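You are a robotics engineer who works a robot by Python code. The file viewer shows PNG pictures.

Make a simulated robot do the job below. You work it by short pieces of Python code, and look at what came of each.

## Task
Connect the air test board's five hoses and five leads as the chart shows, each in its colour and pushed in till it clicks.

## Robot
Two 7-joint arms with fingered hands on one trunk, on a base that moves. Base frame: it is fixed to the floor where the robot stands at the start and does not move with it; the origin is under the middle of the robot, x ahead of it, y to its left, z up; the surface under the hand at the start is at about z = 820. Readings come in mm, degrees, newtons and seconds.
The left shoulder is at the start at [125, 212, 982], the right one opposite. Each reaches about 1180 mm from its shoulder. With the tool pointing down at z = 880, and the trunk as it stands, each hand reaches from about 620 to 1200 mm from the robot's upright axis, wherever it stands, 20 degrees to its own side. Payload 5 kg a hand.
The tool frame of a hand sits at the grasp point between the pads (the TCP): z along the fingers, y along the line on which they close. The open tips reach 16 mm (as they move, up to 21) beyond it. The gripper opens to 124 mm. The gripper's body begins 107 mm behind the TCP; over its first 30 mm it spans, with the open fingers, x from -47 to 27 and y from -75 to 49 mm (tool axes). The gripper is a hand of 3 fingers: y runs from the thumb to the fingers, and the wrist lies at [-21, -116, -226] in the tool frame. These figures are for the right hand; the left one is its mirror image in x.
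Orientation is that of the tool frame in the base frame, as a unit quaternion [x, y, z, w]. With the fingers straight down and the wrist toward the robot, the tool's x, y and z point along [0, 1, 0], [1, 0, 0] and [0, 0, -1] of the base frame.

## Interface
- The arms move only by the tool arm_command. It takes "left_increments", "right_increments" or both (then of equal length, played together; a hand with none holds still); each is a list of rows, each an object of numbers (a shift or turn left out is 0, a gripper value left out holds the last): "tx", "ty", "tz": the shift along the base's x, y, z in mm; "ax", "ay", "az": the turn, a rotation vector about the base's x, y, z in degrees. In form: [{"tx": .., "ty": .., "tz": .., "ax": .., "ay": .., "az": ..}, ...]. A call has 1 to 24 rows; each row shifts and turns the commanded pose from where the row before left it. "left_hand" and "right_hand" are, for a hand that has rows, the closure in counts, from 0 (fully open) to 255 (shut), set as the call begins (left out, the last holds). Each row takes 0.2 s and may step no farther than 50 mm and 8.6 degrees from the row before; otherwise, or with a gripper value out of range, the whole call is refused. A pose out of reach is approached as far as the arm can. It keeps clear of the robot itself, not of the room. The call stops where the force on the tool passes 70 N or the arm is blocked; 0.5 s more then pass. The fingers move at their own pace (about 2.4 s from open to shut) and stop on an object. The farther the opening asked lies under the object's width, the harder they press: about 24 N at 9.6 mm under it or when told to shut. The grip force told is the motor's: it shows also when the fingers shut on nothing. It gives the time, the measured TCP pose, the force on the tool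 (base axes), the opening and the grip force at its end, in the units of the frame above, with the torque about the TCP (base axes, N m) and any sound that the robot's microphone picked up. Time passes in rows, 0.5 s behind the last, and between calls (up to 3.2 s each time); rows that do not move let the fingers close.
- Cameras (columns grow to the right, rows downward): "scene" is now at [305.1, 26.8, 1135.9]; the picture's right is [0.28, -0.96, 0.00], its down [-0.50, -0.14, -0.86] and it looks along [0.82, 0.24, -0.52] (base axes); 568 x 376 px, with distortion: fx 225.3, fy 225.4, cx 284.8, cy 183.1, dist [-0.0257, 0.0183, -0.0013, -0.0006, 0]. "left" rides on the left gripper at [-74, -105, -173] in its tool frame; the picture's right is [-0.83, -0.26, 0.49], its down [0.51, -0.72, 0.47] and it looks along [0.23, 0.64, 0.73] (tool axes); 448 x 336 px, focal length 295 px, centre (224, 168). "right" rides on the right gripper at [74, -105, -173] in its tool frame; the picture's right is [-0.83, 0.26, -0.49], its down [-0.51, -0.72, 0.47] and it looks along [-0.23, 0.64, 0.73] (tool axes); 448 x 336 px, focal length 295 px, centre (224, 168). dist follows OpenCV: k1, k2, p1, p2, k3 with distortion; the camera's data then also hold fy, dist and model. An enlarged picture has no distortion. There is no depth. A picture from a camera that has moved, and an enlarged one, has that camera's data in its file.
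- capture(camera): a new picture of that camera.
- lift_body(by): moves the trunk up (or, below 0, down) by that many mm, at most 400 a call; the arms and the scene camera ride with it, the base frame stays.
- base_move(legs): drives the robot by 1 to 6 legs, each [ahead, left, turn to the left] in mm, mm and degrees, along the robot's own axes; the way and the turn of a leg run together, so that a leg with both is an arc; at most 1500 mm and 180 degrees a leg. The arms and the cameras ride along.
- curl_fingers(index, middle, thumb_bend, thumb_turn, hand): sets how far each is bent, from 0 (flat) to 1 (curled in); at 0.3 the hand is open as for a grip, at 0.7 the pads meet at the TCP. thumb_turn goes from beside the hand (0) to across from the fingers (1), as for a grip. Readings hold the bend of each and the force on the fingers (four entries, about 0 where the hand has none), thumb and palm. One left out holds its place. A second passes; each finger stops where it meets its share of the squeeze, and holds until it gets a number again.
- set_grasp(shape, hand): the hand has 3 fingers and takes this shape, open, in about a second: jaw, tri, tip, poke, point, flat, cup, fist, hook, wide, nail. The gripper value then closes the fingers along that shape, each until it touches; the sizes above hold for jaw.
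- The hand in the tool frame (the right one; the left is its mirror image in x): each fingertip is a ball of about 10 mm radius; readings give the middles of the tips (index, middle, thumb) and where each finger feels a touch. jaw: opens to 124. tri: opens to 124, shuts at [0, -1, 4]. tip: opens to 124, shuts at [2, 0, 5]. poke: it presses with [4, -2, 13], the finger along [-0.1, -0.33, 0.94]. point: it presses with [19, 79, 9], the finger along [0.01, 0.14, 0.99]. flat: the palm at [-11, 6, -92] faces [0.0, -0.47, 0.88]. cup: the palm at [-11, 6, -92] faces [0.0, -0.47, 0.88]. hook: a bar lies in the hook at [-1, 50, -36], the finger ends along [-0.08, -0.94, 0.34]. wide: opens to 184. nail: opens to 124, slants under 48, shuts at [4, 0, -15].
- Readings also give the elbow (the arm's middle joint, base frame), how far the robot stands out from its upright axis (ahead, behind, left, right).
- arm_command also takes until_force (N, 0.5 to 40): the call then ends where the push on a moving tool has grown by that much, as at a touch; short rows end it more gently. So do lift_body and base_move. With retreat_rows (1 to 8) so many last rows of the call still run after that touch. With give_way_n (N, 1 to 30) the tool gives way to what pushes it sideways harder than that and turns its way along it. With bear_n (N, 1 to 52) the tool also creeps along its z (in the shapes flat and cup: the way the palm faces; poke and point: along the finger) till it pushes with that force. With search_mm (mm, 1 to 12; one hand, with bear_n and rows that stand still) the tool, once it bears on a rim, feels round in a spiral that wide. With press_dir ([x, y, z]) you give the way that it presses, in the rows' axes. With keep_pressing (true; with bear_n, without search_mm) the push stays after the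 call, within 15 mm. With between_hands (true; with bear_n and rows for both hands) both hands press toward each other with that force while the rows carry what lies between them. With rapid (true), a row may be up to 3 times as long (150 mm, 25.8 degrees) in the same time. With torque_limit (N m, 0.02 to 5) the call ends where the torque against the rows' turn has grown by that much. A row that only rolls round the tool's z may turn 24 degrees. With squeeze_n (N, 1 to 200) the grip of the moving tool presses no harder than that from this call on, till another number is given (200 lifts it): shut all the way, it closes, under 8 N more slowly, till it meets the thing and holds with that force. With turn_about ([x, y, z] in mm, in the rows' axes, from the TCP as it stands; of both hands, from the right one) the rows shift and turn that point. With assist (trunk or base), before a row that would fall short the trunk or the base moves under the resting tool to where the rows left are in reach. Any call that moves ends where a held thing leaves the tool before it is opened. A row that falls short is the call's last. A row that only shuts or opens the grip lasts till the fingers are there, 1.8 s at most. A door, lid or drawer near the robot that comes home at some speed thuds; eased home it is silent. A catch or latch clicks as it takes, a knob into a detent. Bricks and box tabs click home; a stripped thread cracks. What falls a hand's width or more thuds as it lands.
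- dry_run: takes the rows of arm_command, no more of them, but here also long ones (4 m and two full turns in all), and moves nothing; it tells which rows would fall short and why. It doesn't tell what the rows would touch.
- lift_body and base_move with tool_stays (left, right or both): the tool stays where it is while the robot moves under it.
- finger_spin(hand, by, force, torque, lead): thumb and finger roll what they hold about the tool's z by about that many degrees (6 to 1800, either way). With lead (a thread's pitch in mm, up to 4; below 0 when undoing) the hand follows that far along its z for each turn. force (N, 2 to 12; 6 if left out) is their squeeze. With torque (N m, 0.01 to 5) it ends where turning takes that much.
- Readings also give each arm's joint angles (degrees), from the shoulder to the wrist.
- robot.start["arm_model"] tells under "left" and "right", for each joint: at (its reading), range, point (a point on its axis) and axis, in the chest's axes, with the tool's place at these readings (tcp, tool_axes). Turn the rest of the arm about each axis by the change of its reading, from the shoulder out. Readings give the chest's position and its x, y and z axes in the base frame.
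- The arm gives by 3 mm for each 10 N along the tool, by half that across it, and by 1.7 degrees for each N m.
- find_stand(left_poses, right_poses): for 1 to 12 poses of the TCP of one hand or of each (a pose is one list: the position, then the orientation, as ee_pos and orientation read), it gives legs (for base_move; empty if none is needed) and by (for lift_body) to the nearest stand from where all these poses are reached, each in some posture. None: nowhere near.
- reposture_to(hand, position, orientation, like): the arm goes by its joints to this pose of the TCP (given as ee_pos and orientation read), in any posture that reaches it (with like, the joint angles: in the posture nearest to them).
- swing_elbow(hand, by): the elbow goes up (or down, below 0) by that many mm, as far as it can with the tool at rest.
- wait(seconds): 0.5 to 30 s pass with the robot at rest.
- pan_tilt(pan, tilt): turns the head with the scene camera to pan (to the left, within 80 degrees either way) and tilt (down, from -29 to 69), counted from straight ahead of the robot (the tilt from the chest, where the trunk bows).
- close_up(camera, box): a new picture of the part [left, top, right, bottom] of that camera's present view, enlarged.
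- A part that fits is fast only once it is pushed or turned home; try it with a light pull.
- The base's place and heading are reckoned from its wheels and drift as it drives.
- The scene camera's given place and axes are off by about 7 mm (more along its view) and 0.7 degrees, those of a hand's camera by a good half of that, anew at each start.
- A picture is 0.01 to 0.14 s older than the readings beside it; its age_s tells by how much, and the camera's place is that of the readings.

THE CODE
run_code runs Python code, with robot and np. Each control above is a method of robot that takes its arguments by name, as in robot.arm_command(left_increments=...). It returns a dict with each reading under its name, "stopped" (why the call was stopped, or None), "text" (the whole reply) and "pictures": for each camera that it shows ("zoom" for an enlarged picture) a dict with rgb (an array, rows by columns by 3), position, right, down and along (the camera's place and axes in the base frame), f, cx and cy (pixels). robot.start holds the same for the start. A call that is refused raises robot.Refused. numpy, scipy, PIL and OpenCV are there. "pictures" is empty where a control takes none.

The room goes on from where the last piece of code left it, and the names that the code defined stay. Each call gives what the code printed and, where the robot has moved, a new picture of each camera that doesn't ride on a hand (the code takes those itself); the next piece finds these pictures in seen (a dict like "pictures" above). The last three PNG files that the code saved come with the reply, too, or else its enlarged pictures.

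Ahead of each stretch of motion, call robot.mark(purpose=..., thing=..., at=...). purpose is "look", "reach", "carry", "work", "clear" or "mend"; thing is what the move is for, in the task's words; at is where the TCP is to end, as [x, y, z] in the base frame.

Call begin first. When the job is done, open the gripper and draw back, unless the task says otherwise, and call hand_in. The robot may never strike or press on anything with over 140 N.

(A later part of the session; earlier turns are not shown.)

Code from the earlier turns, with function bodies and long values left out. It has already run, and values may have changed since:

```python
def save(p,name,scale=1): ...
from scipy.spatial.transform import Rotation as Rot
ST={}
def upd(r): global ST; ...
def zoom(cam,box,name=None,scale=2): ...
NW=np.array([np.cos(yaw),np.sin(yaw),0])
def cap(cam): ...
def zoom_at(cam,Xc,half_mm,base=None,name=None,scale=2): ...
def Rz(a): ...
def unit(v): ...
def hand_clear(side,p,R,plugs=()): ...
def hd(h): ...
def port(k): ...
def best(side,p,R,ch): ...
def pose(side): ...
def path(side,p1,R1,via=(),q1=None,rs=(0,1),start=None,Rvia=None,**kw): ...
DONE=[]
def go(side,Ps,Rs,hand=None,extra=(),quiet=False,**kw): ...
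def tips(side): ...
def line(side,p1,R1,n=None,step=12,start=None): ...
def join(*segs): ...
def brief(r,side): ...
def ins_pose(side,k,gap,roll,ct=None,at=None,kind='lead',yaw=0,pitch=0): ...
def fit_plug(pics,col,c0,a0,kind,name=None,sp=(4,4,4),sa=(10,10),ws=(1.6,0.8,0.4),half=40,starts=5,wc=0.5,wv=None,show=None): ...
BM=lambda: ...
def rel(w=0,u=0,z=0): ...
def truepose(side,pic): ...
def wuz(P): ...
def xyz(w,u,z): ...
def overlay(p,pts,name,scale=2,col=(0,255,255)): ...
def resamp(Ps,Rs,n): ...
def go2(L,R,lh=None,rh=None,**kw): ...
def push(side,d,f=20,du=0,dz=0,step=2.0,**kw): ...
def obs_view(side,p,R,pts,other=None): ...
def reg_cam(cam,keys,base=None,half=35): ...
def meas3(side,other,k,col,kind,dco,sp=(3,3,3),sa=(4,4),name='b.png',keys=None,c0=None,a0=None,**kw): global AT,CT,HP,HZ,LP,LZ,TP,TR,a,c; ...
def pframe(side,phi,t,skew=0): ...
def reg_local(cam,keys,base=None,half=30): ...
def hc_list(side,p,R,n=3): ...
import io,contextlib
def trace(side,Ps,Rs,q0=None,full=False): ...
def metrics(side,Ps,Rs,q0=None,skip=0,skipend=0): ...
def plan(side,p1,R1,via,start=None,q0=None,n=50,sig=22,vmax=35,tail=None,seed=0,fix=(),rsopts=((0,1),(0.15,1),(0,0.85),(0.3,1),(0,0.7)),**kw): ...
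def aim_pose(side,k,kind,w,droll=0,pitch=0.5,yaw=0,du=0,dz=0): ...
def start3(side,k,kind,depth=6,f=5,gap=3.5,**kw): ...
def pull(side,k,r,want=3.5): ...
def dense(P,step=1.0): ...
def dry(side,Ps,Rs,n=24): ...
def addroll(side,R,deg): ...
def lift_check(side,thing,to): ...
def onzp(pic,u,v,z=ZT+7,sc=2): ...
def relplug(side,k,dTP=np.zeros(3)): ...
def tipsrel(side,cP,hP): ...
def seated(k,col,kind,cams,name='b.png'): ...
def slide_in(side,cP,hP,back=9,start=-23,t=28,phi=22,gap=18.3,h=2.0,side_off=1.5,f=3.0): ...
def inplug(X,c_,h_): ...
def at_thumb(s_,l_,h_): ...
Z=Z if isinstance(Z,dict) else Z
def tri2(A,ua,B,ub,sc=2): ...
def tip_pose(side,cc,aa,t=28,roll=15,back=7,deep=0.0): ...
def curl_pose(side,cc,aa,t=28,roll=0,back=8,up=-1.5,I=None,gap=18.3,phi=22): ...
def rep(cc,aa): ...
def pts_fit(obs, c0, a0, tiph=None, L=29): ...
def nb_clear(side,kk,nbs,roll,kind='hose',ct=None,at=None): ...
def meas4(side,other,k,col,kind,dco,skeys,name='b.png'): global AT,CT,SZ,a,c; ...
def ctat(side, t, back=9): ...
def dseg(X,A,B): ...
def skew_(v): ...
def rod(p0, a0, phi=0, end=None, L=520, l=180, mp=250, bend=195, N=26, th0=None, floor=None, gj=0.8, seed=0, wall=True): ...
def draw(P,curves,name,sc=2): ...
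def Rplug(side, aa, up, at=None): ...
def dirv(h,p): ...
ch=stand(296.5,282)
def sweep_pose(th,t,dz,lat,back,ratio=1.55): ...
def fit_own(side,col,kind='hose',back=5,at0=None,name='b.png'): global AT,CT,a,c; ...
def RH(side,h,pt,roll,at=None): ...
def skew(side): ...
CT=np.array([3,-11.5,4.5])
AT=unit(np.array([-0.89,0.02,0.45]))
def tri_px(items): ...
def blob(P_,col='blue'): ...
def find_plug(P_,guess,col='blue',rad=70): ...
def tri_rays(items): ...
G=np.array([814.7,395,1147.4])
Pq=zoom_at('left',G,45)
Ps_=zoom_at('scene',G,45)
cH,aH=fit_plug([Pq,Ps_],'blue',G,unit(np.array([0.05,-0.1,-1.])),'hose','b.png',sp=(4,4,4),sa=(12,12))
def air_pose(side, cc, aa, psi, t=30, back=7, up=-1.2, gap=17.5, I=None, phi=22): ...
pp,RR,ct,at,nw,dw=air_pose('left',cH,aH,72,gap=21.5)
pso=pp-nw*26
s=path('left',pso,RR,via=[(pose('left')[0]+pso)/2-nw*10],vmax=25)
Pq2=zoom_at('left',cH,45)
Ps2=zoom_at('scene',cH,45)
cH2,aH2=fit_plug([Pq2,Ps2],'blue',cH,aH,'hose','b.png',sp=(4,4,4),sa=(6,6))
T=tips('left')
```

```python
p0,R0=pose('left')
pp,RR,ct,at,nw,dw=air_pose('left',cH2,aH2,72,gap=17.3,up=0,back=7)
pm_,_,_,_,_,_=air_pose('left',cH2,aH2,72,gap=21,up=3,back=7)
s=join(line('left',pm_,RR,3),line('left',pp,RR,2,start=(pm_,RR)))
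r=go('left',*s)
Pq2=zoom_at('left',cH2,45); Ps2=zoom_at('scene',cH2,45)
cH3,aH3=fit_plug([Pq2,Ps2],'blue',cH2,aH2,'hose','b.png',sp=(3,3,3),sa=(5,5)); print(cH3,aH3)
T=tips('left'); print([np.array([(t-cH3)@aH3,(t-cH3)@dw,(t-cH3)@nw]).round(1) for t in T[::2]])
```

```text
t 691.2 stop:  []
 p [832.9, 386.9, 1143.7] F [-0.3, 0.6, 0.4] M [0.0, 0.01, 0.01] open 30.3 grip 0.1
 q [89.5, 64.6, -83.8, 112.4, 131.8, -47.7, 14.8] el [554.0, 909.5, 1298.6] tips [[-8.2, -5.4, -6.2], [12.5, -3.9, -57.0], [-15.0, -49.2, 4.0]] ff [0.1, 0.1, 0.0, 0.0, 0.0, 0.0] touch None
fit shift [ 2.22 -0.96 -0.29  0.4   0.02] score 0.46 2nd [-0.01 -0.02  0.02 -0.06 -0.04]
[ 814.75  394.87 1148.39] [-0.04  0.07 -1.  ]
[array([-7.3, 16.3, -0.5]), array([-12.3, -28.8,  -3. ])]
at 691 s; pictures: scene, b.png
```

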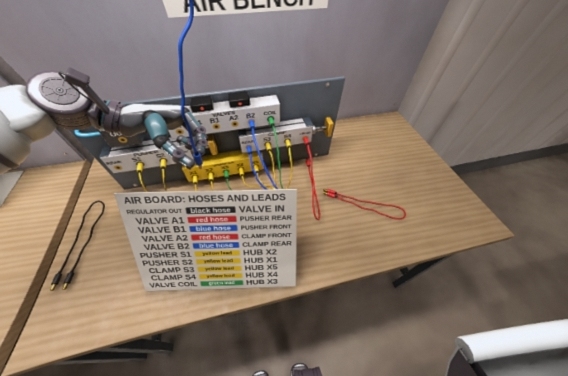

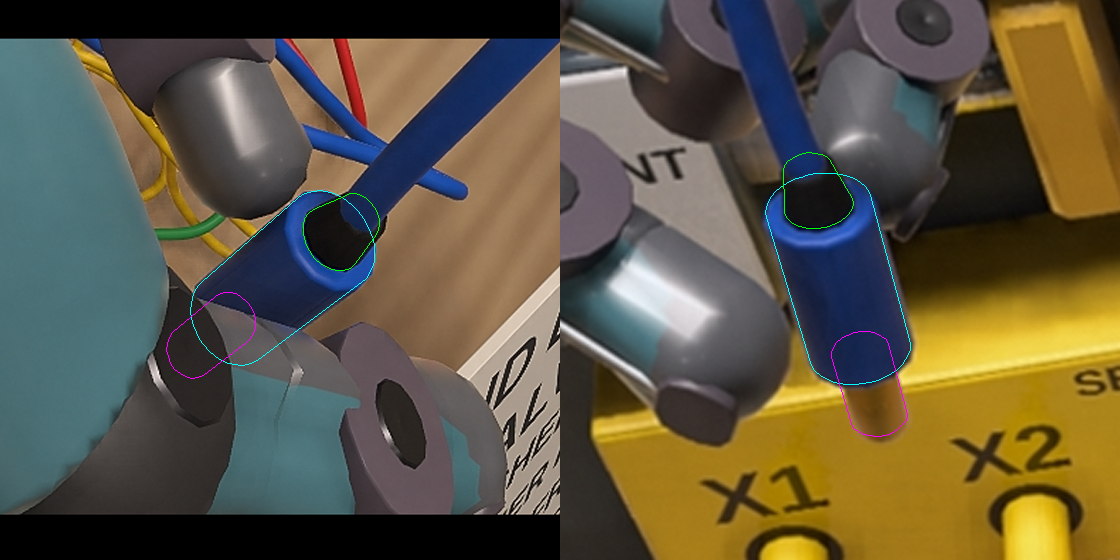

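```python
r=upd(robot.curl_fingers(hand='left',thumb_bend=0.69,thumb_turn=0.924)); brief(r,'left'); print(r['left_bend'],skew('left'))
Pq2=zoom_at('left',cH2,45); Ps2=zoom_at('scene',cH2,45)
cH3,aH3=fit_plug([Pq2,Ps2],'blue',cH3,aH3,'hose','b.png',sp=(4,4,4),sa=(10,10)); print(cH3,aH3)
p,R=pose('left'); CTL,ATL=R.T@(cH3-p),R.T@aH3; print(CTL,ATL)
T=tips('left'); print([np.array([(t-cH3)@aH3,(t-cH3)@dw,(t-cH3)@nw]).round(1) for t in T[::2]])
```

```text
t 693.9 stop:  []
 p [833.1, 387.3, 1144.9] F [0.4, 0.6, -0.8] M [-0.02, -0.03, -0.02] open 14.4 grip 16.1
 q [89.5, 64.6, -83.8, 112.5, 131.8, -47.7, 14.8] el [553.0, 908.5, 1298.6] tips [[-7.0, -0.4, -3.9], [12.5, -3.9, -57.0], [-14.7, -26.9, 6.2]] ff [16.0, 0.0, 0.0, 0.1, 15.8, 0.1] touch [[-8.4, -6.1, -4.2], None, [-12.2, -20.7, -2.2]]
[0.74, 0.93, 0.69, 0.95] -7.699999999999999
fit shift [-4.34  0.47 -2.67 12.92 13.84] score 0.16 2nd [ 1.44 -1.74  1.   10.85 -1.07]
[ 815.68  391.95 1152.5 ] [-0.33  0.18 -0.93]
[ -7.47 -17.8    3.22] [ 0.8  -0.21  0.56]
[array([-7.3, 18.8, -0.3]), array([ -2.2, -10.1,   3. ])]
at 694 s; pictures: scene, b.png
```

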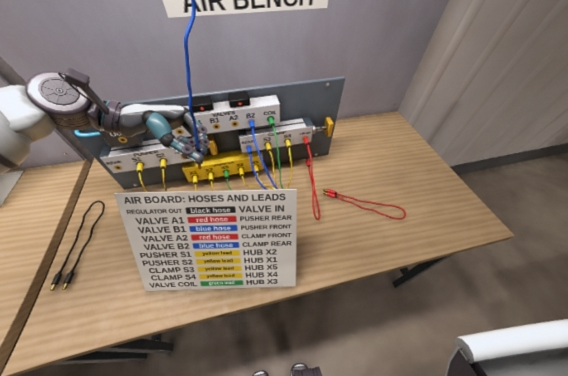

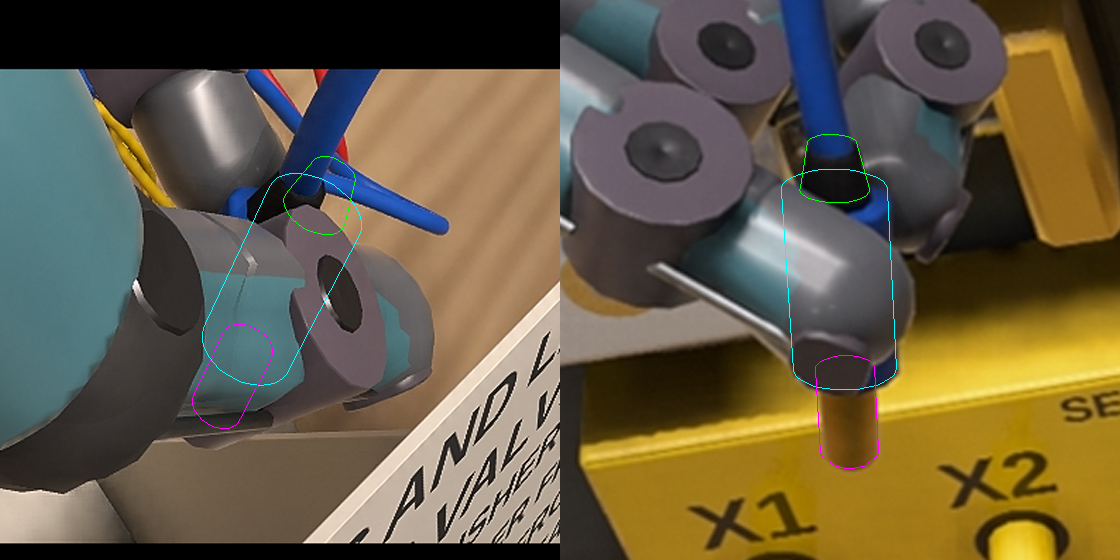

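```python
at0=unit(np.array([0.85,-0.13,0.5])); ct0=np.array([-10.3,-13.4,-3.2])+at0*8
Pq2=zoom_at('left',cH2,45); Ps2=zoom_at('scene',cH2,45)
cH3,aH3=fit_plug([Pq2,Ps2],'blue',p+R@ct0,R@at0,'hose','b.png',sp=(2,2,2),sa=(7,7))
CTL,ATL=R.T@(cH3-p),R.T@aH3; print(CTL,ATL,[((t-cH3)@aH3).round(1) for t in tips('left')[::2]])
for roll in (10,20,30):
    pp,RR=ins_pose('left','PF',-15,roll,ct=CTL,at=ATL,kind='hose'); print(roll,hc_list('left',pp,RR),hand_clear('left',pp,RR,DONE+['B1']),best('left',pp,RR,ch)[:3])
upd(robot.wait(seconds=0.5)) if False else None
print(ST['right_fingertips'],ST['right_opening'],ST['right_grip_force'])
```

```text
fit shift [0.71 1.61 0.88 5.21 5.41] score 0.21 2nd [ 0.06 -0.06 -0.08 -0.2  -0.18]
[ -3.74 -15.55   2.43] [ 0.79 -0.23  0.56] [np.float64(-9.6), np.float64(-4.0)]
10 [(11, 14.4), (17, 17.4), (10, 27.6)] {'table': (177, 12), 'board': (14, 11), 'chart': (26, 14), 'plugs': (28, 11), 'cable': (47, 11)} (93, 37, array([ 102.,   61., -109.,  107.,  111.,  -24.,  -84.]))
20 [(11, 14.4), (17, 17.4), (13, 25.6)] {'table': (174, 11), 'board': (14, 11), 'chart': (39, 14), 'plugs': (22, 11), 'cable': (41, 11)} (89, 38, array([  99.,   64., -109.,  105.,  -40.,   21.,   68.]))
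30 [(11, 14.4), (17, 17.4), (13, 22.8)] {'table': (169, 11), 'board': (14, 11), 'chart': (55, 14), 'plugs': (16, 11), 'cable': (35, 11)} (89, 40, array([  95.,   65., -107.,  102.,  -10.,   24.,   40.]))
[[8.1, -0.7, -4.1], [-13.1, -4.6, -58.1], [13.6, -26.0, 5.5]] 13.5 15.5
at 697 s; pictures: b.png
```

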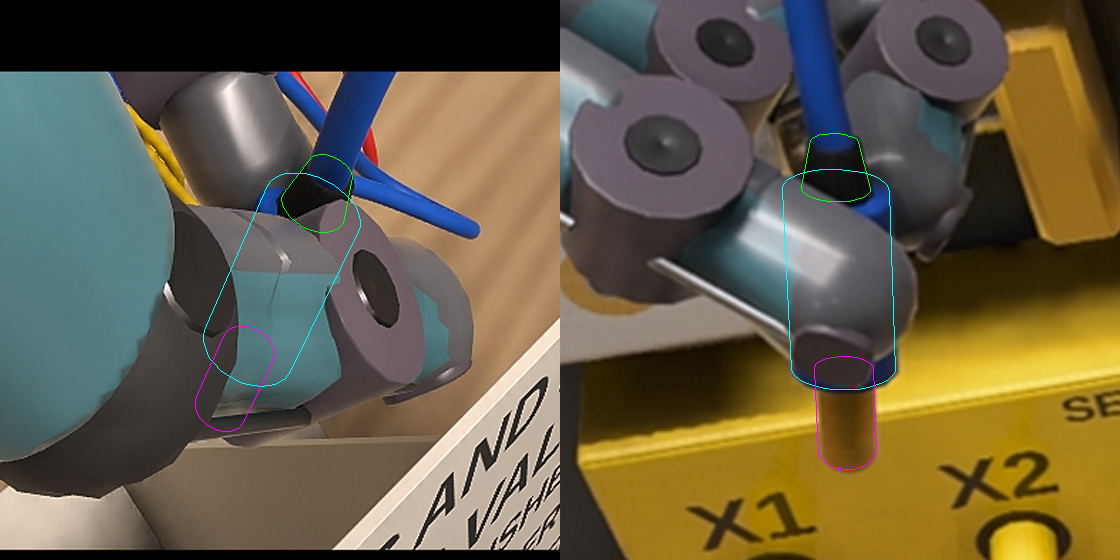

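```python
E0,E1=np.array([748,182,1085.]),np.array([795,599,1085.]); print(wuz(E0),wuz(E1))
eN=unit(np.cross(E1-E0,[0,0,1.])); eN*=np.sign(eN[0])
def hose_sim(sL,sR,ctl,atl,ctr,atr,n=12,phi=0,l=130,verbose=True):
    PL_,RL_=resamp(*sL,n); PR2,RR2=resamp(*sR,n); th=None; out=[]
    for i in range(n+1):
        pr=PR2[i]+RR2[i]@ctr; ar=RR2[i]@atr; pl=PL_[i]+RL_[i]@ctl; al=RL_[i]@atl
        X,ax,th=rod(pr,ar,phi,end=(pl,al),l=l,L=560,th0=th); out.append(X)
        D=dense(list(X),5); s_=(D-E0)@eN; inr=(D[:,1]>170)&(D[:,1]<610)
        over=inr&(s_<8); zo=(D[over,2].min().round(),D[over,2].max().round()) if over.any() else None
        if verbose: print(i,'dist',int(np.linalg.norm(pr-pl)),'min gap to edge',int(np.hypot(s_,D[:,2]-1085)[inr].min()) if inr.any() else None,'smin',int(s_[inr].min()) if inr.any() else None,'z beyond edge',zo,'zmin',int(D[:,2].min()))
    return out
k='B1'
pi_,Ri=ins_pose('right','B1',14,14,kind='hose')
sR=path('right',pi_,Ri,via=[xyz(-85,300,1500),xyz(-55,280,1250),xyz(-45,282,1130)],vmax=36); trace('right',*sR)
for uW,zW in ((640,1040),(680,1060)):
    _,RW=ins_pose('left','PF',20,20,ct=CTL,at=ATL,kind='hose'); RW=Rz(np.radians(12))@RW
    pW=xyz(-50,uW,zW)-RW@CTL
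    sL=plan('left',pW,RW,[xyz(-130,450,1160),xyz(-80,600,1110)],n=40,vmax=30,sig=15)
    print(obs_view('left',pW,RW,[port('B1'),port('B1')-NW*30,port('A2'),port('A1'),port('IN'),port('PF')]))
    hs=hose_sim(sL,sR,CTL,ATL,CT,AT)
```

```text
[-281.71  117.53 1085.  ] [-197.05  528.54 1085.  ]
n 19 {'board': (32, 13, 'r19'), 'plugs': (58, 11, 'r18'), 'margin': (27, 4, 'r11'), 'self': (45, 0, 'r0')} dq 2 q [ 92.  37. -86. 108.  78. -33. -28.]
rs (0, 1) via [array([-130.,  450., 1160.]), array([ -80.,  600., 1110.])]
n 16 {'board': (47, 13, 'r15'), 'margin': (26, 5, 'r16'), 'self': (34, 0, 'r10')} dq 11 q [  75.   86.  -77.  106.  138.  -33. -111.]
[(168, 70, 'occ14', 'd508', 'az-65', 'el-3'), (173, 52, 'occ22', 'd496', 'az-68', 'el-4'), (169, 56, 'occ20', 'd558', 'az-67', 'el-3'), (167, 84, 'occ6', 'd463', 'az-62', 'el-4'), (165, 104, 'occ-3', 'd415', 'az-59', 'el-4'), (235, 129, 'occ29', 'd419', 'az-58', 'el-18')]
0 dist 528 min gap to edge 81 smin 6 z beyond edge (np.float64(1418.0), np.float64(1418.0)) zmin 1151
1 dist 498 min gap to edge 81 smin 22 z beyond edge None zmin 1150
2 dist 452 min gap to edge 83 smin 36 z beyond edge None zmin 1148
3 dist 412 min gap to edge 84 smin 36 z beyond edge None zmin 1144
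4 dist 381 min gap to edge 84 smin 32 z beyond edge None zmin 1138
5 dist 360 min gap to edge 84 smin 27 z beyond edge None zmin 1130
6 dist 349 min gap to edge 61 smin 22 z beyond edge None zmin 1119
7 dist 346 min gap to edge 25 smin 18 z beyond edge None zmin 1088
8 dist 350 min gap to edge 23 smin 15 z beyond edge None zmin 1045
9 dist 356 min gap to edge 44 smin 15 z beyond edge None zmin 1005
10 dist 361 min gap to edge 64 smin 16 z beyond edge None zmin 968
11 dist 361 min gap to edge 92 smin 16 z beyond edge None zmin 930
12 dist 354 min gap to edge 106 smin 15 z beyond edge None zmin 909
rs (0, 1) via [array([-130.,  450., 1160.]), array([ -80.,  600., 1110.])]
n 16 {'board': (49, 13, 'r13'), 'margin': (22, 5, 'r16'), 'self': (33, 0, 'r10')} dq 12 q [  77.   88.  -77.  103.  142.  -38. -114.]
[(180, 63, 'occ20', 'd546', 'az-67', 'el-5'), (185, 46, 'occ28', 'd535', 'az-70', 'el-5'), (180, 50, 'occ25', 'd597', 'az-69', 'el-5'), (180, 76, 'occ14', 'd501', 'az-65', 'el-6'), (180, 93, 'occ7', 'd452', 'az-62', 'el-7'), (244, 117, 'occ37', 'd458', 'az-60', 'el-19')]
0 dist 528 min gap to edge 81 smin 6 z beyond edge (np.float64(1418.0), np.float64(1418.0)) zmin 1151
1 dist 498 min gap to edge 81 smin 22 z beyond edge None zmin 1150
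2 dist 452 min gap to edge 83 smin 36 z beyond edge None zmin 1148
3 dist 412 min gap to edge 84 smin 36 z beyond edge None zmin 1144
4 dist 381 min gap to edge 84 smin 32 z beyond edge None zmin 1139
5 dist 360 min gap to edge 84 smin 27 z beyond edge None zmin 1131
6 dist 349 min gap to edge 61 smin 22 z beyond edge None zmin 1122
7 dist 349 min gap to edge 25 smin 17 z beyond edge None zmin 1089
8 dist 356 min gap to edge 21 smin 15 z beyond edge None zmin 1047
9 dist 369 min gap to edge 41 smin 14 z beyond edge None zmin 1012
10 dist 383 min gap to edge 57 smin 16 z beyond edge None zmin 981
11 dist 392 min gap to edge 86 smin 17 z beyond edge None zmin 951
12 dist 392 min gap to edge 101 smin 16 z beyond edge None zmin 934
at 697 s; pictures: none, as the robot has not moved
```

```python
_,RW=ins_pose('left','PF',20,20,ct=CTL,at=ATL,kind='hose'); RW=Rz(np.radians(10))@RW; pW=xyz(-48,645,1045)-RW@CTL
sL=path('left',pW,RW,via=[xyz(-130,450,1160),xyz(-80,600,1110)],vmax=30); mL=metrics('left',*sL); trace('left',*sL); assert mL['cl']>20
robot.mark(purpose='carry',thing='second blue hose to VALVE B1 and PUSHER FRONT',at=list(pi_.round()))
r=go2(sL,sR); print(skew('left'),skew('right'))
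side='right'; THING='second blue hose'
dcL=reg_local('left',['B1','A2','A1','IN','PF'])
meas4(side,'left',k,'blue','hose',dcL,['A1','IN','PF','PR'])
```

```text
n 16 {'board': (47, 13, 'r14'), 'margin': (24, 5, 'r16'), 'self': (32, 0, 'r10')} dq 11 q [  75.   85.  -76.  104.  140.  -36. -113.]
t 701.6 stop:  []
 p [934.6, 713.2, 1052.9] F [0.0, -0.6, 0.6] M [-0.01, 0.0, 0.01] open 14.3 grip 16.1
 q [71.7, 85.3, -72.6, 104.3, 139.1, -36.0, -112.6] el [391.3, 967.9, 1321.7] tips [[-7.0, -0.4, -3.9], [12.5, -3.9, -57.0], [-17.7, -25.3, 6.6]] ff [16.2, 0.0, 0.1, 0.0, 16.1, 0.0] touch [[-8.0, -6.3, -4.7], None, [-13.9, -19.6, -1.7]]
t 701.6 stop:  []
 p [968.5, 383.5, 1091.9] F [-1.3, 0.7, -0.3] M [0.03, -0.02, -0.01] open 13.5 grip 15.1
 q [91.2, 37.0, -85.3, 107.9, 77.8, -33.1, -28.4] el [717.4, -189.6, 1271.5] tips [[8.1, -0.7, -4.1], [-13.1, -4.6, -58.1], [14.7, -25.4, 6.5]] ff [16.1, 0.0, 0.1, 0.1, 14.5, 0.1] touch [[12.3, -4.0, 4.0], None, [12.7, -17.5, 5.3]]
-10.7 -6.6
reg left ['A1', 'B1', 'A2', 'B1', 'A2', 'IN', 'A1', 'B1', 'IN', 'A1', 'PF'] [ 0.95 -0.98  0.25 -0.07  0.1   0.03] rms 0.33
tip-port: w -14.65 u -1.38 z 3.92 axis yaw -6.5 pitch 10.3
fit shift [-0.19  0.25  0.02 -0.92 -0.13] score 0.34 2nd [ 0.02  0.02 -0.    0.05  0.  ]
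tip-port: w -14.85 u -1.57 z 3.84 axis yaw -7.4 pitch 10.1
CT [  1.53 -10.75   8.7 ] AT [-0.96 -0.06  0.26]
at 702 s; pictures: scene, b.png
```

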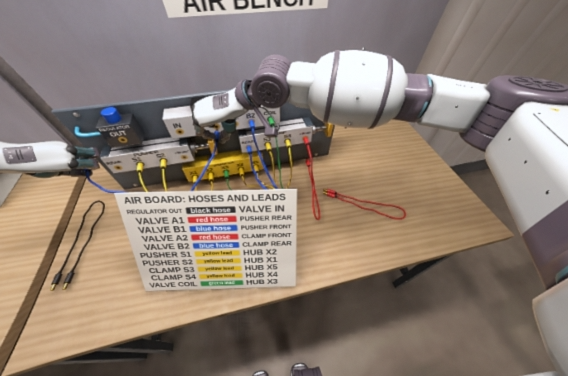

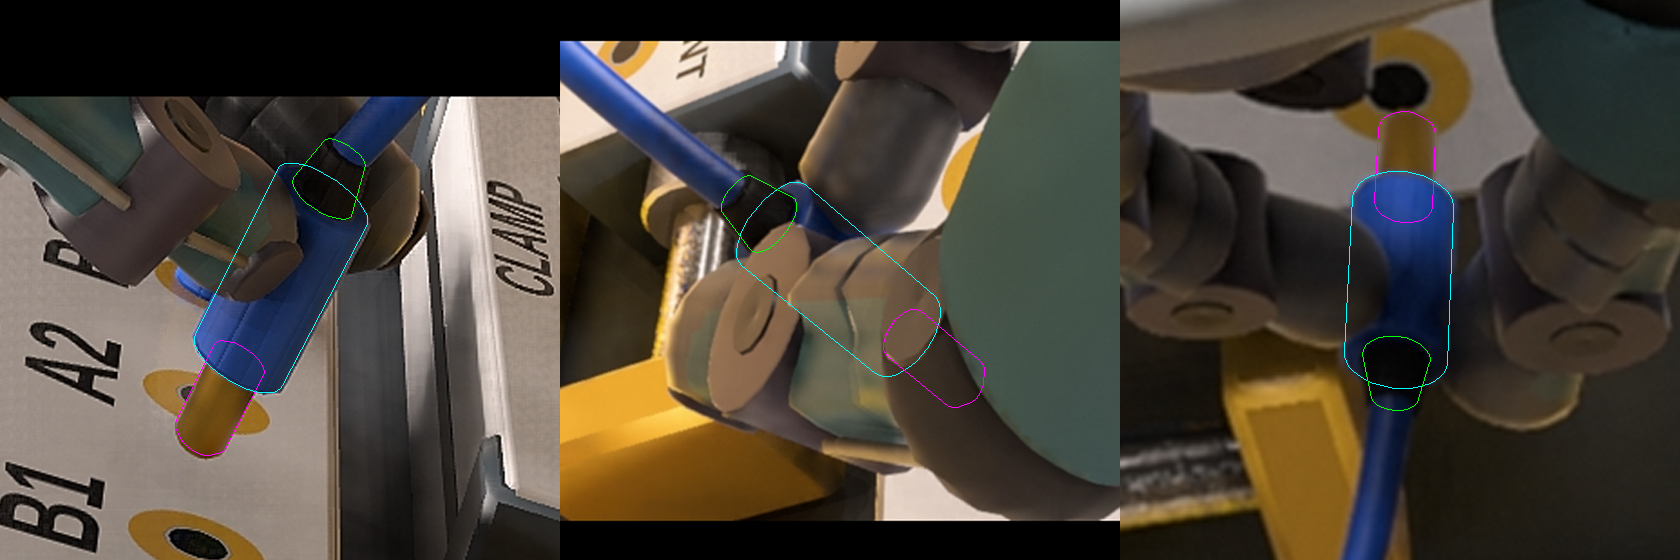

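```python
for dpt in (8,15):
    print(dpt,[ (dr,hc_list(side,*aim_pose(side,k,'hose',dpt,yaw=0,pitch=2,droll=dr),n=2)) for dr in (0,8)])
hc=hc_list(side,*aim_pose(side,k,'hose',8.5,yaw=0,pitch=2,droll=4))
if hc[0][1]>1.5:
    r=start3(side,k,'hose',depth=8.5,f=5,gap=3.5,yaw=0,pitch=2,droll=4)
    dcL=reg_local('left',['A1','IN','PF'])
    meas3(side,'left',k,'blue','hose',dcL); print(skew('left'),skew('right'),ST['left_opening'])
```

```text
8 [(0, [(17, 10.6), (13, 10.9)]), (8, [(17, 10.6), (13, 13.0)])]
15 [(0, [(17, 3.6), (13, 4.5)]), (8, [(17, 3.7), (13, 7.2)])]
t 704.2 stop:  []
 p [990.6, 383.2, 1093.6] F [-4.0, 0.2, -0.2] M [0.0, 0.0, -0.04] open 13.1 grip 14.6
 q [88.7, 34.3, -80.0, 96.5, 107.1, -40.4, -55.0] el [726.8, -172.8, 1248.4] tips [[8.5, 0.9, -3.8], [-13.1, -4.6, -58.1], [15.0, -24.9, 4.2]] ff [15.6, 0.1, 0.0, 0.0, 14.3, 0.0] touch [[12.4, -4.3, 3.4], None, [14.4, -17.1, 4.8]]
 F [-3.97  0.56 -0.2 ]
reg left ['IN', 'A1', 'IN', 'A1', 'PF'] [ 1.01  0.42 -0.29 -0.05  0.09  0.  ] rms 0.19
reg right ['OUT', 'PR', 'PF'] [-0.37 -1.5  -1.02  0.03 -0.02  0.05] rms 0.46
true-read [-1.79 -0.15  0.81]
fit shift [-1.19  0.1  -0.31 -2.81 -0.86] score 0.31 2nd [ 0.05 -0.15  0.    0.32  0.03]
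tip-port: w 5.92 u -0.72 z 0.05 axis yaw -2.9 pitch 0.6
CT [  2.76 -10.68   8.7 ] AT [-0.96 -0.12  0.26]
-10.7 -6.5 14.3
at 705 s; pictures: scene, b.png
```

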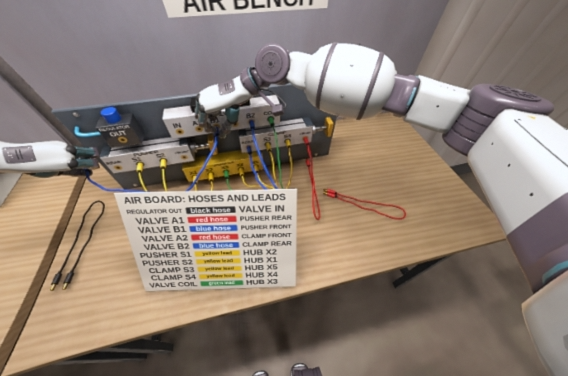

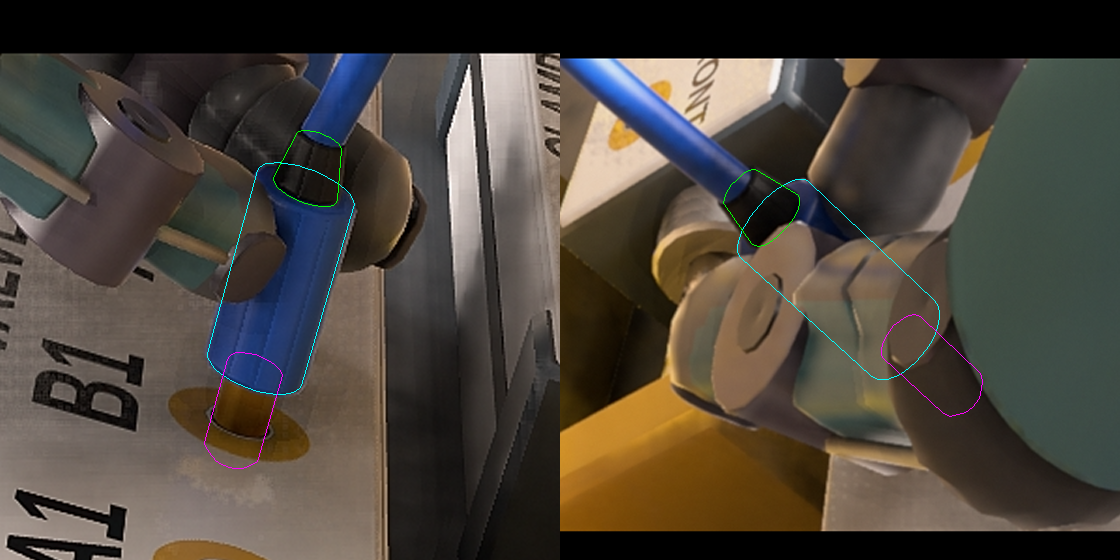

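```python
def push3(side,d,f=28,du=0,du2=0,lean=0,step=2.8):
    n=max(1,int(np.ceil(abs(d)/step))); p,R=pose(side); T=np.array(tips(side)); ax=unit(T[0]-T[2]); mid=(T[0]+T[2])/2
    ax=ax*np.sign(np.cross(ax,NW)@(-R[:,2]))   # turning about +ax tips the nose toward the palm
    rws=[rel(0.5,du,0)]
    for i in range(n):
        x=dict(rel(d/n,du2/n,0)); rv=ax*lean/4 if i<4 else np.zeros(3); x.update(ax=rv[0],ay=rv[1],az=rv[2]); rws.append(x)
    r=robot.arm_command(**{side+'_increments':rws},until_force=f,turn_about=list(mid-p)); upd(r)
    print('stop',r['stopped'] and r['stopped'][:60],[l for l in r['text'].split('\n') if 'heard' in l],'F(wuz)',np.array(r[side+'_force'])@BM(),'open',r[side+'_opening'],'grip',r[side+'_grip_force'],'tips',r[side+'_fingertips'][::2],'ff',r[side+'_finger forces'])
    return r
r=push3(side,19.5,f=27,du=-0.6,du2=-1,lean=5)
snap='snap' in r['text']
dcL=reg_local('left',['A1','IN','PF']); seated(k,'blue','hose',[('left',dcL)])
print(skew('left'),ST['left_opening'])
```

```text
stop None [] F(wuz) [-20.12  -0.38   0.3 ] open 13.2 grip 20.5 tips [[8.5, 0.9, -3.8], [16.9, -23.9, 5.7]] ff [15.0, 9.0, 0.0, 0.0, 16.2, 0.0]
reg left ['IN', 'A1', 'IN', 'A1', 'PF'] [ 1.18 -0.37 -1.07  0.03  0.08  0.06] rms 0.29
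fit shift [-0.76  0.    0.01 -1.36 -0.02] score 0.43 2nd [-0.02  0.07 -0.01  0.18  0.09]
B1 tip-port: w 13.73 u -0.69 z 0.01 axis yaw -1.4 pitch -0.0
-10.7 14.3
at 707 s; pictures: scene, b.png
```

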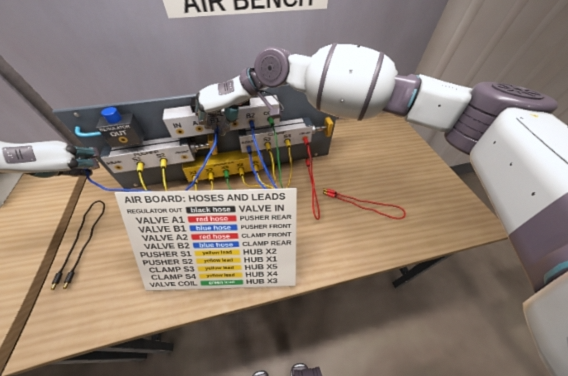

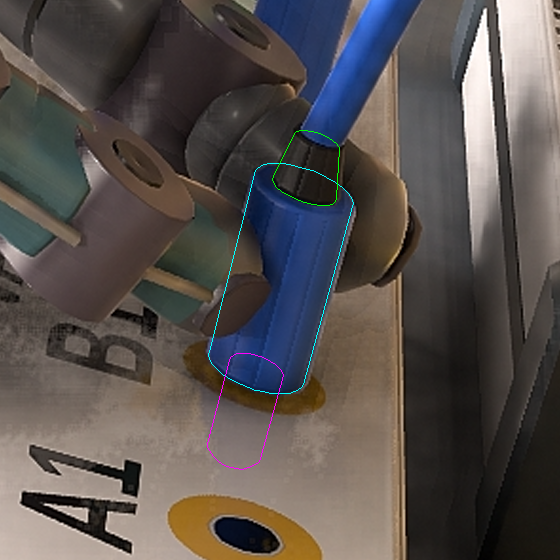

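```python
r=push(side,-10,f=40,step=5)
p,R=pose(side)
with contextlib.redirect_stdout(io.StringIO()): off=truepose(side,reg_cam(side,['OUT','IN','A1','PR','PF']))[0]-p
print('true-read',off); off=np.clip(off,-1.5,1.5)
cc=port(k)-NW*15.3
p1,R1,ct,at=tip_pose(side,cc,NW,t=25,roll=22,back=8.5); p1=p1-off
print(hc_list(side,p1+NW*4,R1),hand_clear(side,p1,R1,DONE),(p1-p)@BM())
robot.mark(purpose='mend',thing='second blue hose: regrip at VALVE B1 to press it home',at=list(p1.round()))
r=go(side,*join((np.array([p,p,p]),np.array([R]*3)),line(side,p1,R1,4,start=(p,R))),hand=185)
seated(k,'blue','hose',[('left',dcL)]); T=tips(side); print([(wuz(t)-wuz(port(k))).round(1) for t in T[::2]])
```

```text
stop None ['heard: snap'] F(wuz) [1.65 1.56 1.  ] M [0.01, -0.13, 0.04] open 11.9 grip 20.7 p [1003.0, 381.3, 1094.0] tips [8.0, 1.5, -2.2] [15.7, -23.4, 4.9] ff [21.4, 1.9, 0.0, 0.0, 17.8, 0.1]
true-read [-2.37  0.77  0.02]
[(13, 8.7), (17, 11.1), (11, 21.2)] {'table': (267, 11), 'board': (13, 13), 'chart': (114, 14), 'plugs': (34, 10), 'cable': (52, 10)} [-13.12  -6.77  -6.81]
t 710.4 stop:  []
 p [990.2, 373.0, 1086.3] F [-0.7, -0.9, 0.6] M [0.02, 0.02, 0.0] open 35.3 grip 0.2
 q [88.0, 38.6, -83.1, 103.4, 94.4, -27.9, -45.0] el [707.4, -202.3, 1250.0] tips [[1.8, 26.8, 4.7], [-13.4, -4.9, -57.6], [-0.5, -28.5, 3.9]] ff [0.0, 0.1, 0.0, 0.0, 0.0, 0.0] touch None
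fit shift [-2.3   0.24 -2.53 -0.83  1.84] score 0.31 2nd [-0.   -0.01  0.01 -0.32 -0.04]
B1 tip-port: w 12.19 u -0.18 z -1.60 axis yaw -0.8 pitch 1.8
[array([-22.8,  24.5,   9. ]), array([-21. , -27.5,  -9.9])]
at 710 s; pictures: scene, b.png
```

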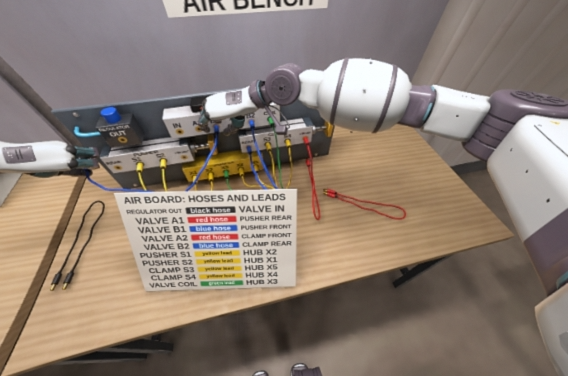

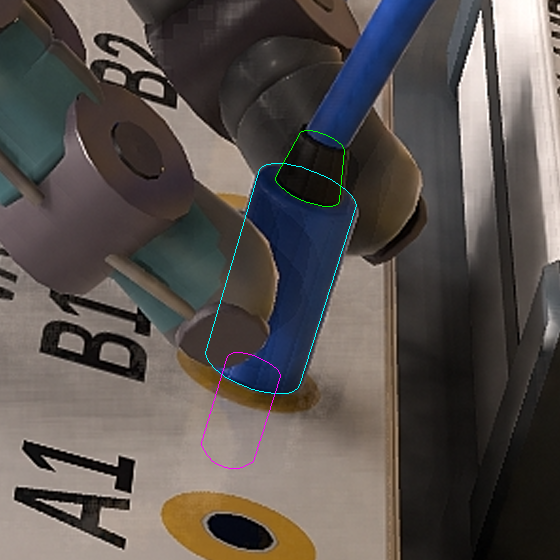

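```python
dcL=reg_local('left',['A1','IN','PF']); seated(k,'blue','hose',[('left',dcL)])
r=upd(robot.arm_command(right_increments=[Z],right_hand=255,squeeze_n=200)); brief(r,side)
robot.mark(purpose='work',thing='second blue hose: press flush at VALVE B1',at=list((pose(side)[0]+NW*2).round()))
r=push(side,14,f=23,du=-0.8,dz=0.3,step=2.8)
dcL=reg_local('left',['A1','IN','PF']); seated(k,'blue','hose',[('left',dcL)]); print(skew('left'),ST['left_opening'])
```

```text
reg left ['IN', 'A1', 'IN', 'A1', 'PF'] [-0.11  0.12 -0.78 -0.   -0.01  0.02] rms 0.18
fit shift [-0.65  0.08 -0.86 -0.88  1.65] score 0.40 2nd [-0.01  0.02  0.01 -0.07  0.01]
B1 tip-port: w 13.84 u -0.37 z -0.02 axis yaw -0.9 pitch 1.6
t 712.5 stop:  []
 p [990.7, 372.3, 1086.5] F [2.4, -1.9, 0.2] M [0.0, 0.02, -0.11] open 12.0 grip 23.8
 q [88.1, 38.6, -83.1, 103.4, 94.2, -27.9, -44.8] el [707.4, -202.3, 1250.0] tips [[4.6, 13.9, 5.8], [-12.3, -4.7, -65.0], [0.6, -14.8, 2.7]] ff [18.8, 0.0, 0.1, 0.0, 19.7, 0.0] touch [[5.6, 8.0, 4.6], None, [1.8, -5.5, 4.9]]
stop None [] F(wuz) [-17.56  -3.12   0.9 ] M [-0.03, 0.05, -0.01] open 12.4 grip 23.9 p [996.1, 372.8, 1087.9] tips [6.1, 13.8, 5.6] [4.3, -13.8, 3.0] ff [22.1, 0.0, 0.0, 0.1, 24.5, 0.1]
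reg left ['IN', 'A1', 'IN', 'A1', 'PF'] [-0.91 -0.38 -0.6  -0.02 -0.06 -0.01] rms 0.32
fit shift [ 0.57  0.1  -0.26 -1.04  2.4 ] score 0.41 2nd [-0.03  0.08 -0.   -0.08 -0.02]
B1 tip-port: w 15.04 u -0.43 z 0.95 axis yaw -1.0 pitch 2.4
-10.7 14.3
at 714 s; pictures: scene, b.png
```

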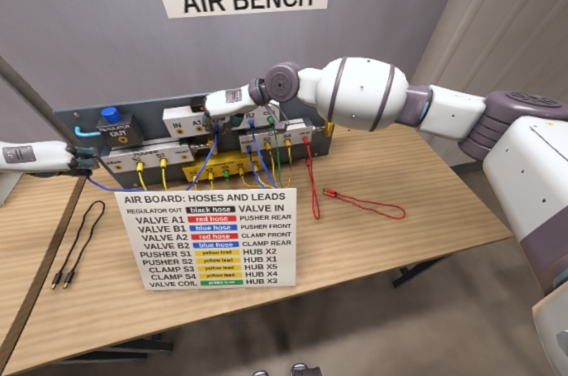

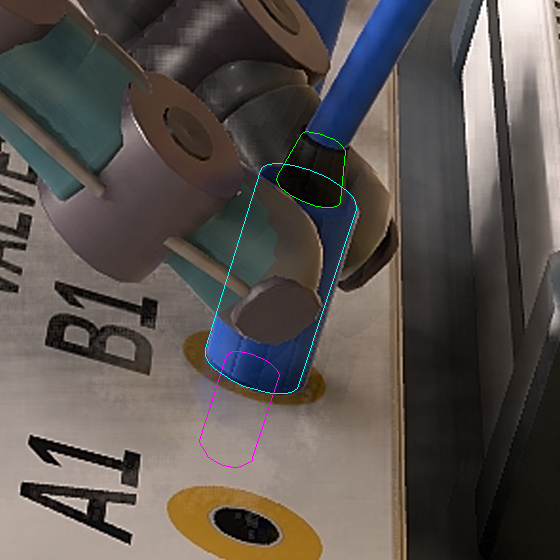

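```python
r=pull(side,k,r,want=3.0)
dcL=reg_local('left',['A1','IN','PF']); seated(k,'blue','hose',[('left',dcL)])
p,R=pose('right')
for pO in (xyz(-50,230,1150),xyz(-50,190,1140),xyz(-60,200,1160)):
    print(obs_view('right',pO,R,[port('PF'),port('PF')-NW*30,port('IN'),port('A1'),port('PR'),port('OUT')]),hand_clear('right',pO,R,DONE+['B1']))
piL,RiL=ins_pose('left','PF',14,22,ct=CTL,at=unit(np.array([0.78,-0.3,0.55])),kind='hose')
sL=plan('left',piL,RiL,[xyz(-50,520,1055),xyz(-48,425,1030)],n=40,vmax=30,sig=10)
```

```text
stop None [] F(wuz) [ 0.24 -1.73  1.1 ] M [-0.01, 0.0, -0.04] open 12.1 grip 24.0 p [994.0, 371.1, 1087.5] tips [6.1, 13.8, 5.6] [1.7, -14.5, 2.2] ff [21.2, 0.0, 0.1, 0.1, 21.3, 0.0]
reg left ['IN', 'A1', 'IN', 'A1', 'PF'] [ 0.45 -0.28 -1.36 -0.    0.02 -0.03] rms 0.37
fit shift [ 0.38  0.17 -0.45 -0.02  2.43] score 0.38 2nd [-0.   -0.02  0.01  0.15  0.05]
B1 tip-port: w 14.86 u 0.16 z 0.77 axis yaw -0.0 pitch 2.4
[(142, 199, 'occ48', 'd450', 'az59', 'el-32'), (128, 186, 'occ53', 'd438', 'az63', 'el-33'), (197, 176, 'occ24', 'd389', 'az58', 'el-21'), (197, 205, 'occ16', 'd347', 'az52', 'el-24'), (159, 131, 'occ49', 'd611', 'az70', 'el-23'), (199, 121, 'occ38', 'd520', 'az67', 'el-16')] {'table': (330, 11), 'board': (56, 17), 'chart': (153, 14), 'plugs': (64, 11), 'cable': (80, 11)}
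[(151, 179, 'occ47', 'd475', 'az62', 'el-29'), (138, 166, 'occ52', 'd464', 'az66', 'el-30'), (204, 155, 'occ28', 'd418', 'az61', 'el-18'), (204, 180, 'occ19', 'd373', 'az56', 'el-21'), (165, 120, 'occ48', 'd642', 'az71', 'el-21'), (204, 108, 'occ37', 'd553', 'az69', 'el-14')] {'table': (320, 11), 'board': (53, 17), 'chart': (158, 14), 'plugs': (56, 11), 'cable': (75, 11)}
[(145, 192, 'occ48', 'd482', 'az60', 'el-31'), (131, 180, 'occ53', 'd470', 'az64', 'el-32'), (196, 171, 'occ27', 'd421', 'az59', 'el-21'), (195, 197, 'occ18', 'd378', 'az54', 'el-24'), (160, 130, 'occ48', 'd644', 'az70', 'el-23'), (198, 120, 'occ38', 'd553', 'az67', 'el-16')] {'table': (340, 11), 'board': (70, 17), 'chart': (166, 14), 'plugs': (79, 11), 'cable': (95, 11)}
rs (0.3, 1) via [array([ -33.,  529., 1033.]), array([ -91.,  423., 1053.])]
n 10 {'board': (42, 11, 'r10'), 'chart': (28, 14, 'r9'), 'plugs': (23, 11, 'r10'), 'cable': (42, 11, 'r10'), 'margin': (24, 5, 'r0'), 'self': (50, 0, 'r0')} dq 5 q [  74.   66.  -78.  108.  119.  -31. -100.]
at 715 s; pictures: scene, b.png
```

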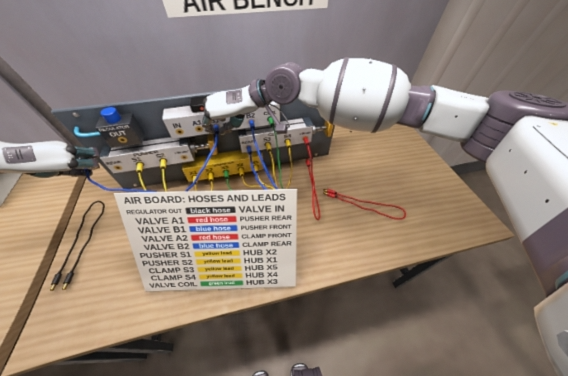

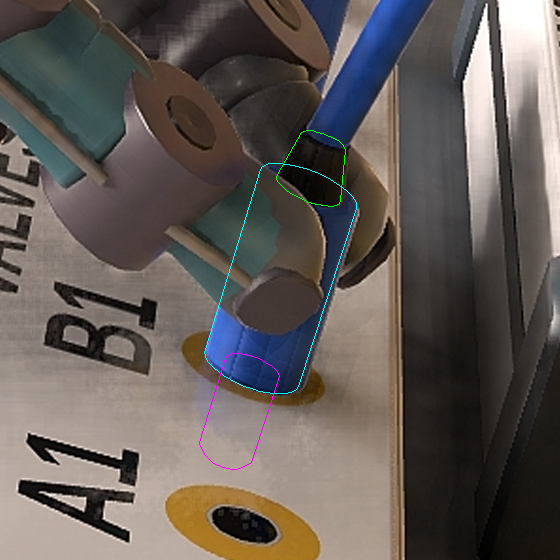

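```python
r=push(side,-2.0,f=6,step=1.0)
with contextlib.redirect_stdout(io.StringIO()): dcL=reg_local('left',['A1','IN','PF'])
seated(k,'blue','hose',[('left',dcL)])
DONE.append('B1')
p,R=pose(side); p1=p+NW*2.2; p2=p1-R[:,2]*30-NW*8-R[:,1]*3; pO=xyz(-52,225,1148)
robot.mark(purpose='clear',thing='second blue hose at VALVE B1',at=list(pO.round()))
s=join((np.array([p,p1,p1]),np.array([R]*3)),line(side,p2,R,3,start=(p1,R)),line(side,pO,R,3,start=(p2,R)))
r=go(side,*s,hand=172)
with contextlib.redirect_stdout(io.StringIO()): dcL=reg_local('left',['A1','IN','PF','A2'])
seated(k,'blue','hose',[('left',dcL)])
print(skew('left'),ST['left_opening'],ST['left_fingertips'])
dcR=reg_local('right',['PF','IN','A1','PR','OUT'])
p,R=pose('left'); cg=p+R@CTL
LZ_=zoom_at('left',cg,45); RZ_=zoom_at('right',cg,45); RZ_['dc']=dcR; SZ=zoom_at('scene',cg,45)
cH3,aH3=fit_plug([LZ_,RZ_,SZ],'blue',cg,R@unit(np.array([0.78,-0.3,0.55])),'hose','c.png',sp=(3,3,3),sa=(8,8)); print(R.T@(cH3-p),R.T@aH3,[((t-cH3)@aH3).round(1) for t in tips('left')[::2]])
```

```text
stop None [] F(wuz) [4.94 0.25 0.2 ] M [0.05, 0.01, -0.09] open 12.0 grip 23.8 p [993.5, 371.0, 1087.4] tips [5.6, 14.4, 4.5] [1.7, -14.5, 2.2] ff [20.9, 0.0, 0.0, 0.0, 20.4, 0.0]
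fit shift [ 0.44 -0.01 -0.52  0.7   2.57] score 0.38 2nd [-0.09  0.2   0.02  0.04 -0.02]
B1 tip-port: w 14.90 u 0.34 z 0.78 axis yaw 0.7 pitch 2.6
t 718.0 stop:  []
 p [965.3, 311.3, 1148.4] F [0.6, -0.3, 0.1] M [-0.02, 0.0, 0.02] open 39.6 grip 0.1
 q [90.9, 46.8, -80.0, 110.1, 100.1, -31.8, -46.1] el [670.2, -256.1, 1281.9] tips [[0.1, 30.3, 5.0], [-12.9, -3.4, -57.2], [0.2, -30.8, 1.9]] ff [0.0, 0.1, 0.0, 0.0, 0.1, 0.0] touch None
fit shift [ 0.38  0.16 -0.33 -0.89  1.71] score 0.55 2nd [ 0.1  -0.23  0.    0.04 -0.01]
B1 tip-port: w 14.86 u -0.29 z 0.53 axis yaw -0.9 pitch 1.7
-11.2 14.3 [[-7.0, -0.4, -3.9], [12.5, -3.9, -57.0], [-18.2, -24.4, 5.7]]
reg right ['PF', 'IN', 'A1', 'PR', 'OUT'] [-0.33 -1.86  0.67  0.15 -0.01 -0.01] rms 0.39
fit shift [-1.29  0.94  2.42 -1.71  2.8 ] score 0.18 2nd [-0.04  0.    0.    0.06 -0.04]
[ -3.39 -15.62  -0.45] [ 0.81 -0.26  0.52] [np.float64(-8.7), np.float64(-6.5)]
at 718 s; pictures: scene, b.png, c.png
```

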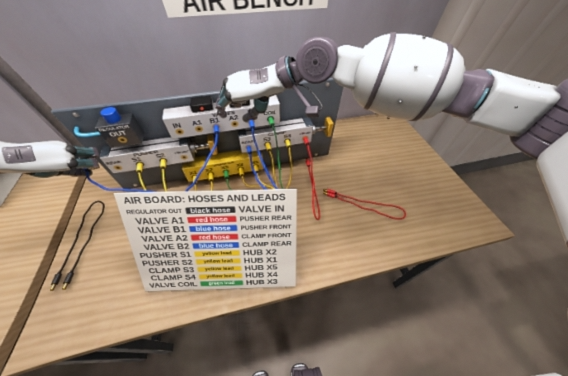

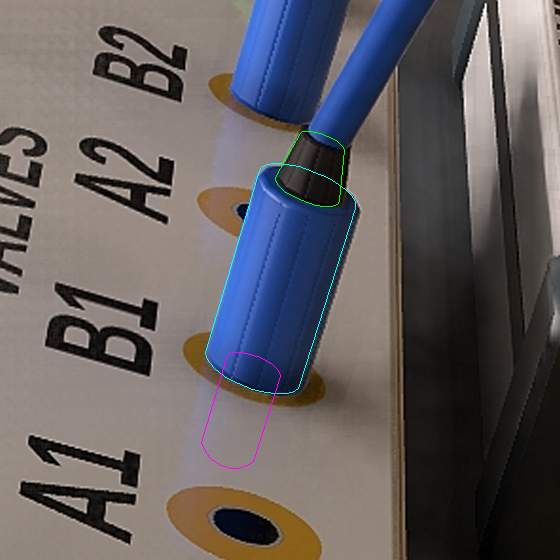

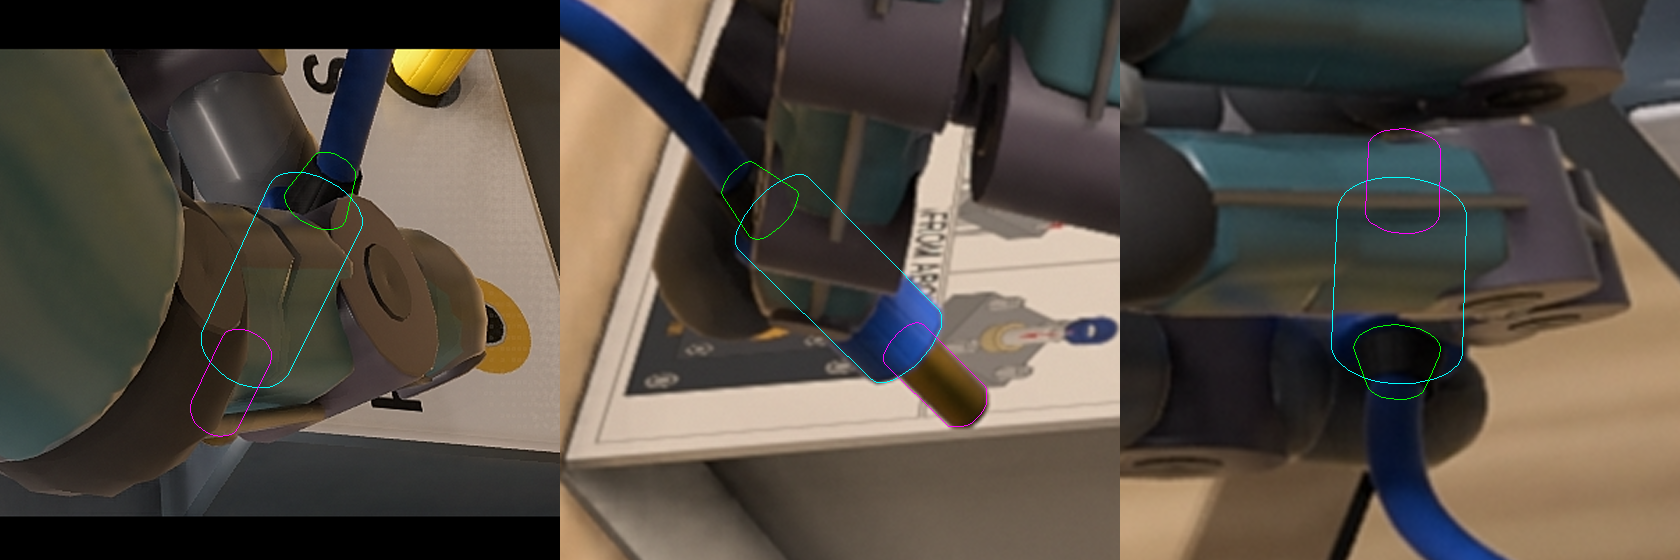

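```python
side='left'; k='PF'; CT,AT=R.T@(cH3-p),R.T@aH3
piL,RiL=ins_pose('left','PF',14,22,kind='hose'); print(hand_clear('left',*ins_pose('left','PF',-15,22,kind='hose'),DONE))
sL=plan('left',piL,RiL,[xyz(-50,520,1055),xyz(-55,420,1035)],n=40,vmax=30,sig=8); m=metrics('left',*sL); print(m)
assert m['cl']>14
robot.mark(purpose='carry',thing='second blue hose to PUSHER FRONT',at=list(piL.round()))
r=go('left',*sL); print(skew('left'))
dcR=reg_local('right',['PF','IN','A1','PR','OUT'])
meas4('left','right',k,'blue','hose',dcR,['A1','IN','A2','PF'])
```

```text
{'table': (171, 11), 'board': (11, 11), 'chart': (50, 14), 'plugs': (21, 11), 'cable': (40, 11)}
rs (0, 0.7) via [array([ -39.,  546., 1049.]), array([ -70.,  389., 1025.])]
n 10 {'board': (40, 11, 'r10'), 'chart': (27, 14, 'r9'), 'plugs': (21, 11, 'r10'), 'cable': (40, 11, 'r10'), 'margin': (24, 5, 'r0'), 'self': (49, 0, 'r2')} dq 2 q [ 75.  66. -78. 107. 122. -31. -99.]
{'defc': -0.5619869422266888, 'cl': 21.4212712692567, 'clend': 21.4212712692567, 'm': 24.80000000000001, 'mend': 37.16188927416219, 'dq': 2.652744593488535, 'q': array([ 74.53,  65.86, -78.49, 106.84, 121.66, -31.09, -98.65]), 'err': np.float64(0.8983031139097479), 'n': 10}
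t 720.4 stop:  []
 p [958.1, 483.6, 987.3] F [0.0, 0.2, -0.9] M [-0.02, -0.04, -0.01] open 14.3 grip 15.9
 q [76.3, 66.0, -80.8, 106.7, 123.3, -30.5, -99.6] el [528.9, 914.2, 1252.5] tips [[-7.0, -0.4, -3.9], [12.5, -3.9, -57.0], [-18.5, -26.4, 6.3]] ff [16.2, 0.0, 0.1, 0.1, 16.1, 0.1] touch [[-9.0, -6.6, -3.6], None, [-14.2, -20.0, -2.2]]
-11.5
reg right ['PF', 'IN', 'A1', 'OUT'] [-0.27 -1.01  0.19  0.08 -0.07  0.01] rms 0.18
tip-port: w -13.29 u 1.04 z -1.22 axis yaw -1.6 pitch -1.1
fit shift [ 0.59  0.68 -1.12 10.02 -4.82] score 0.14 2nd [-0.85 -2.11  0.52 -4.68  9.21]
tip-port: w -13.15 u 6.75 z -4.75 axis yaw 8.4 pitch -5.9
CT [ -2.01 -16.74   0.7 ] AT [ 0.73 -0.41  0.55]
at 720 s; pictures: scene, b.png
```

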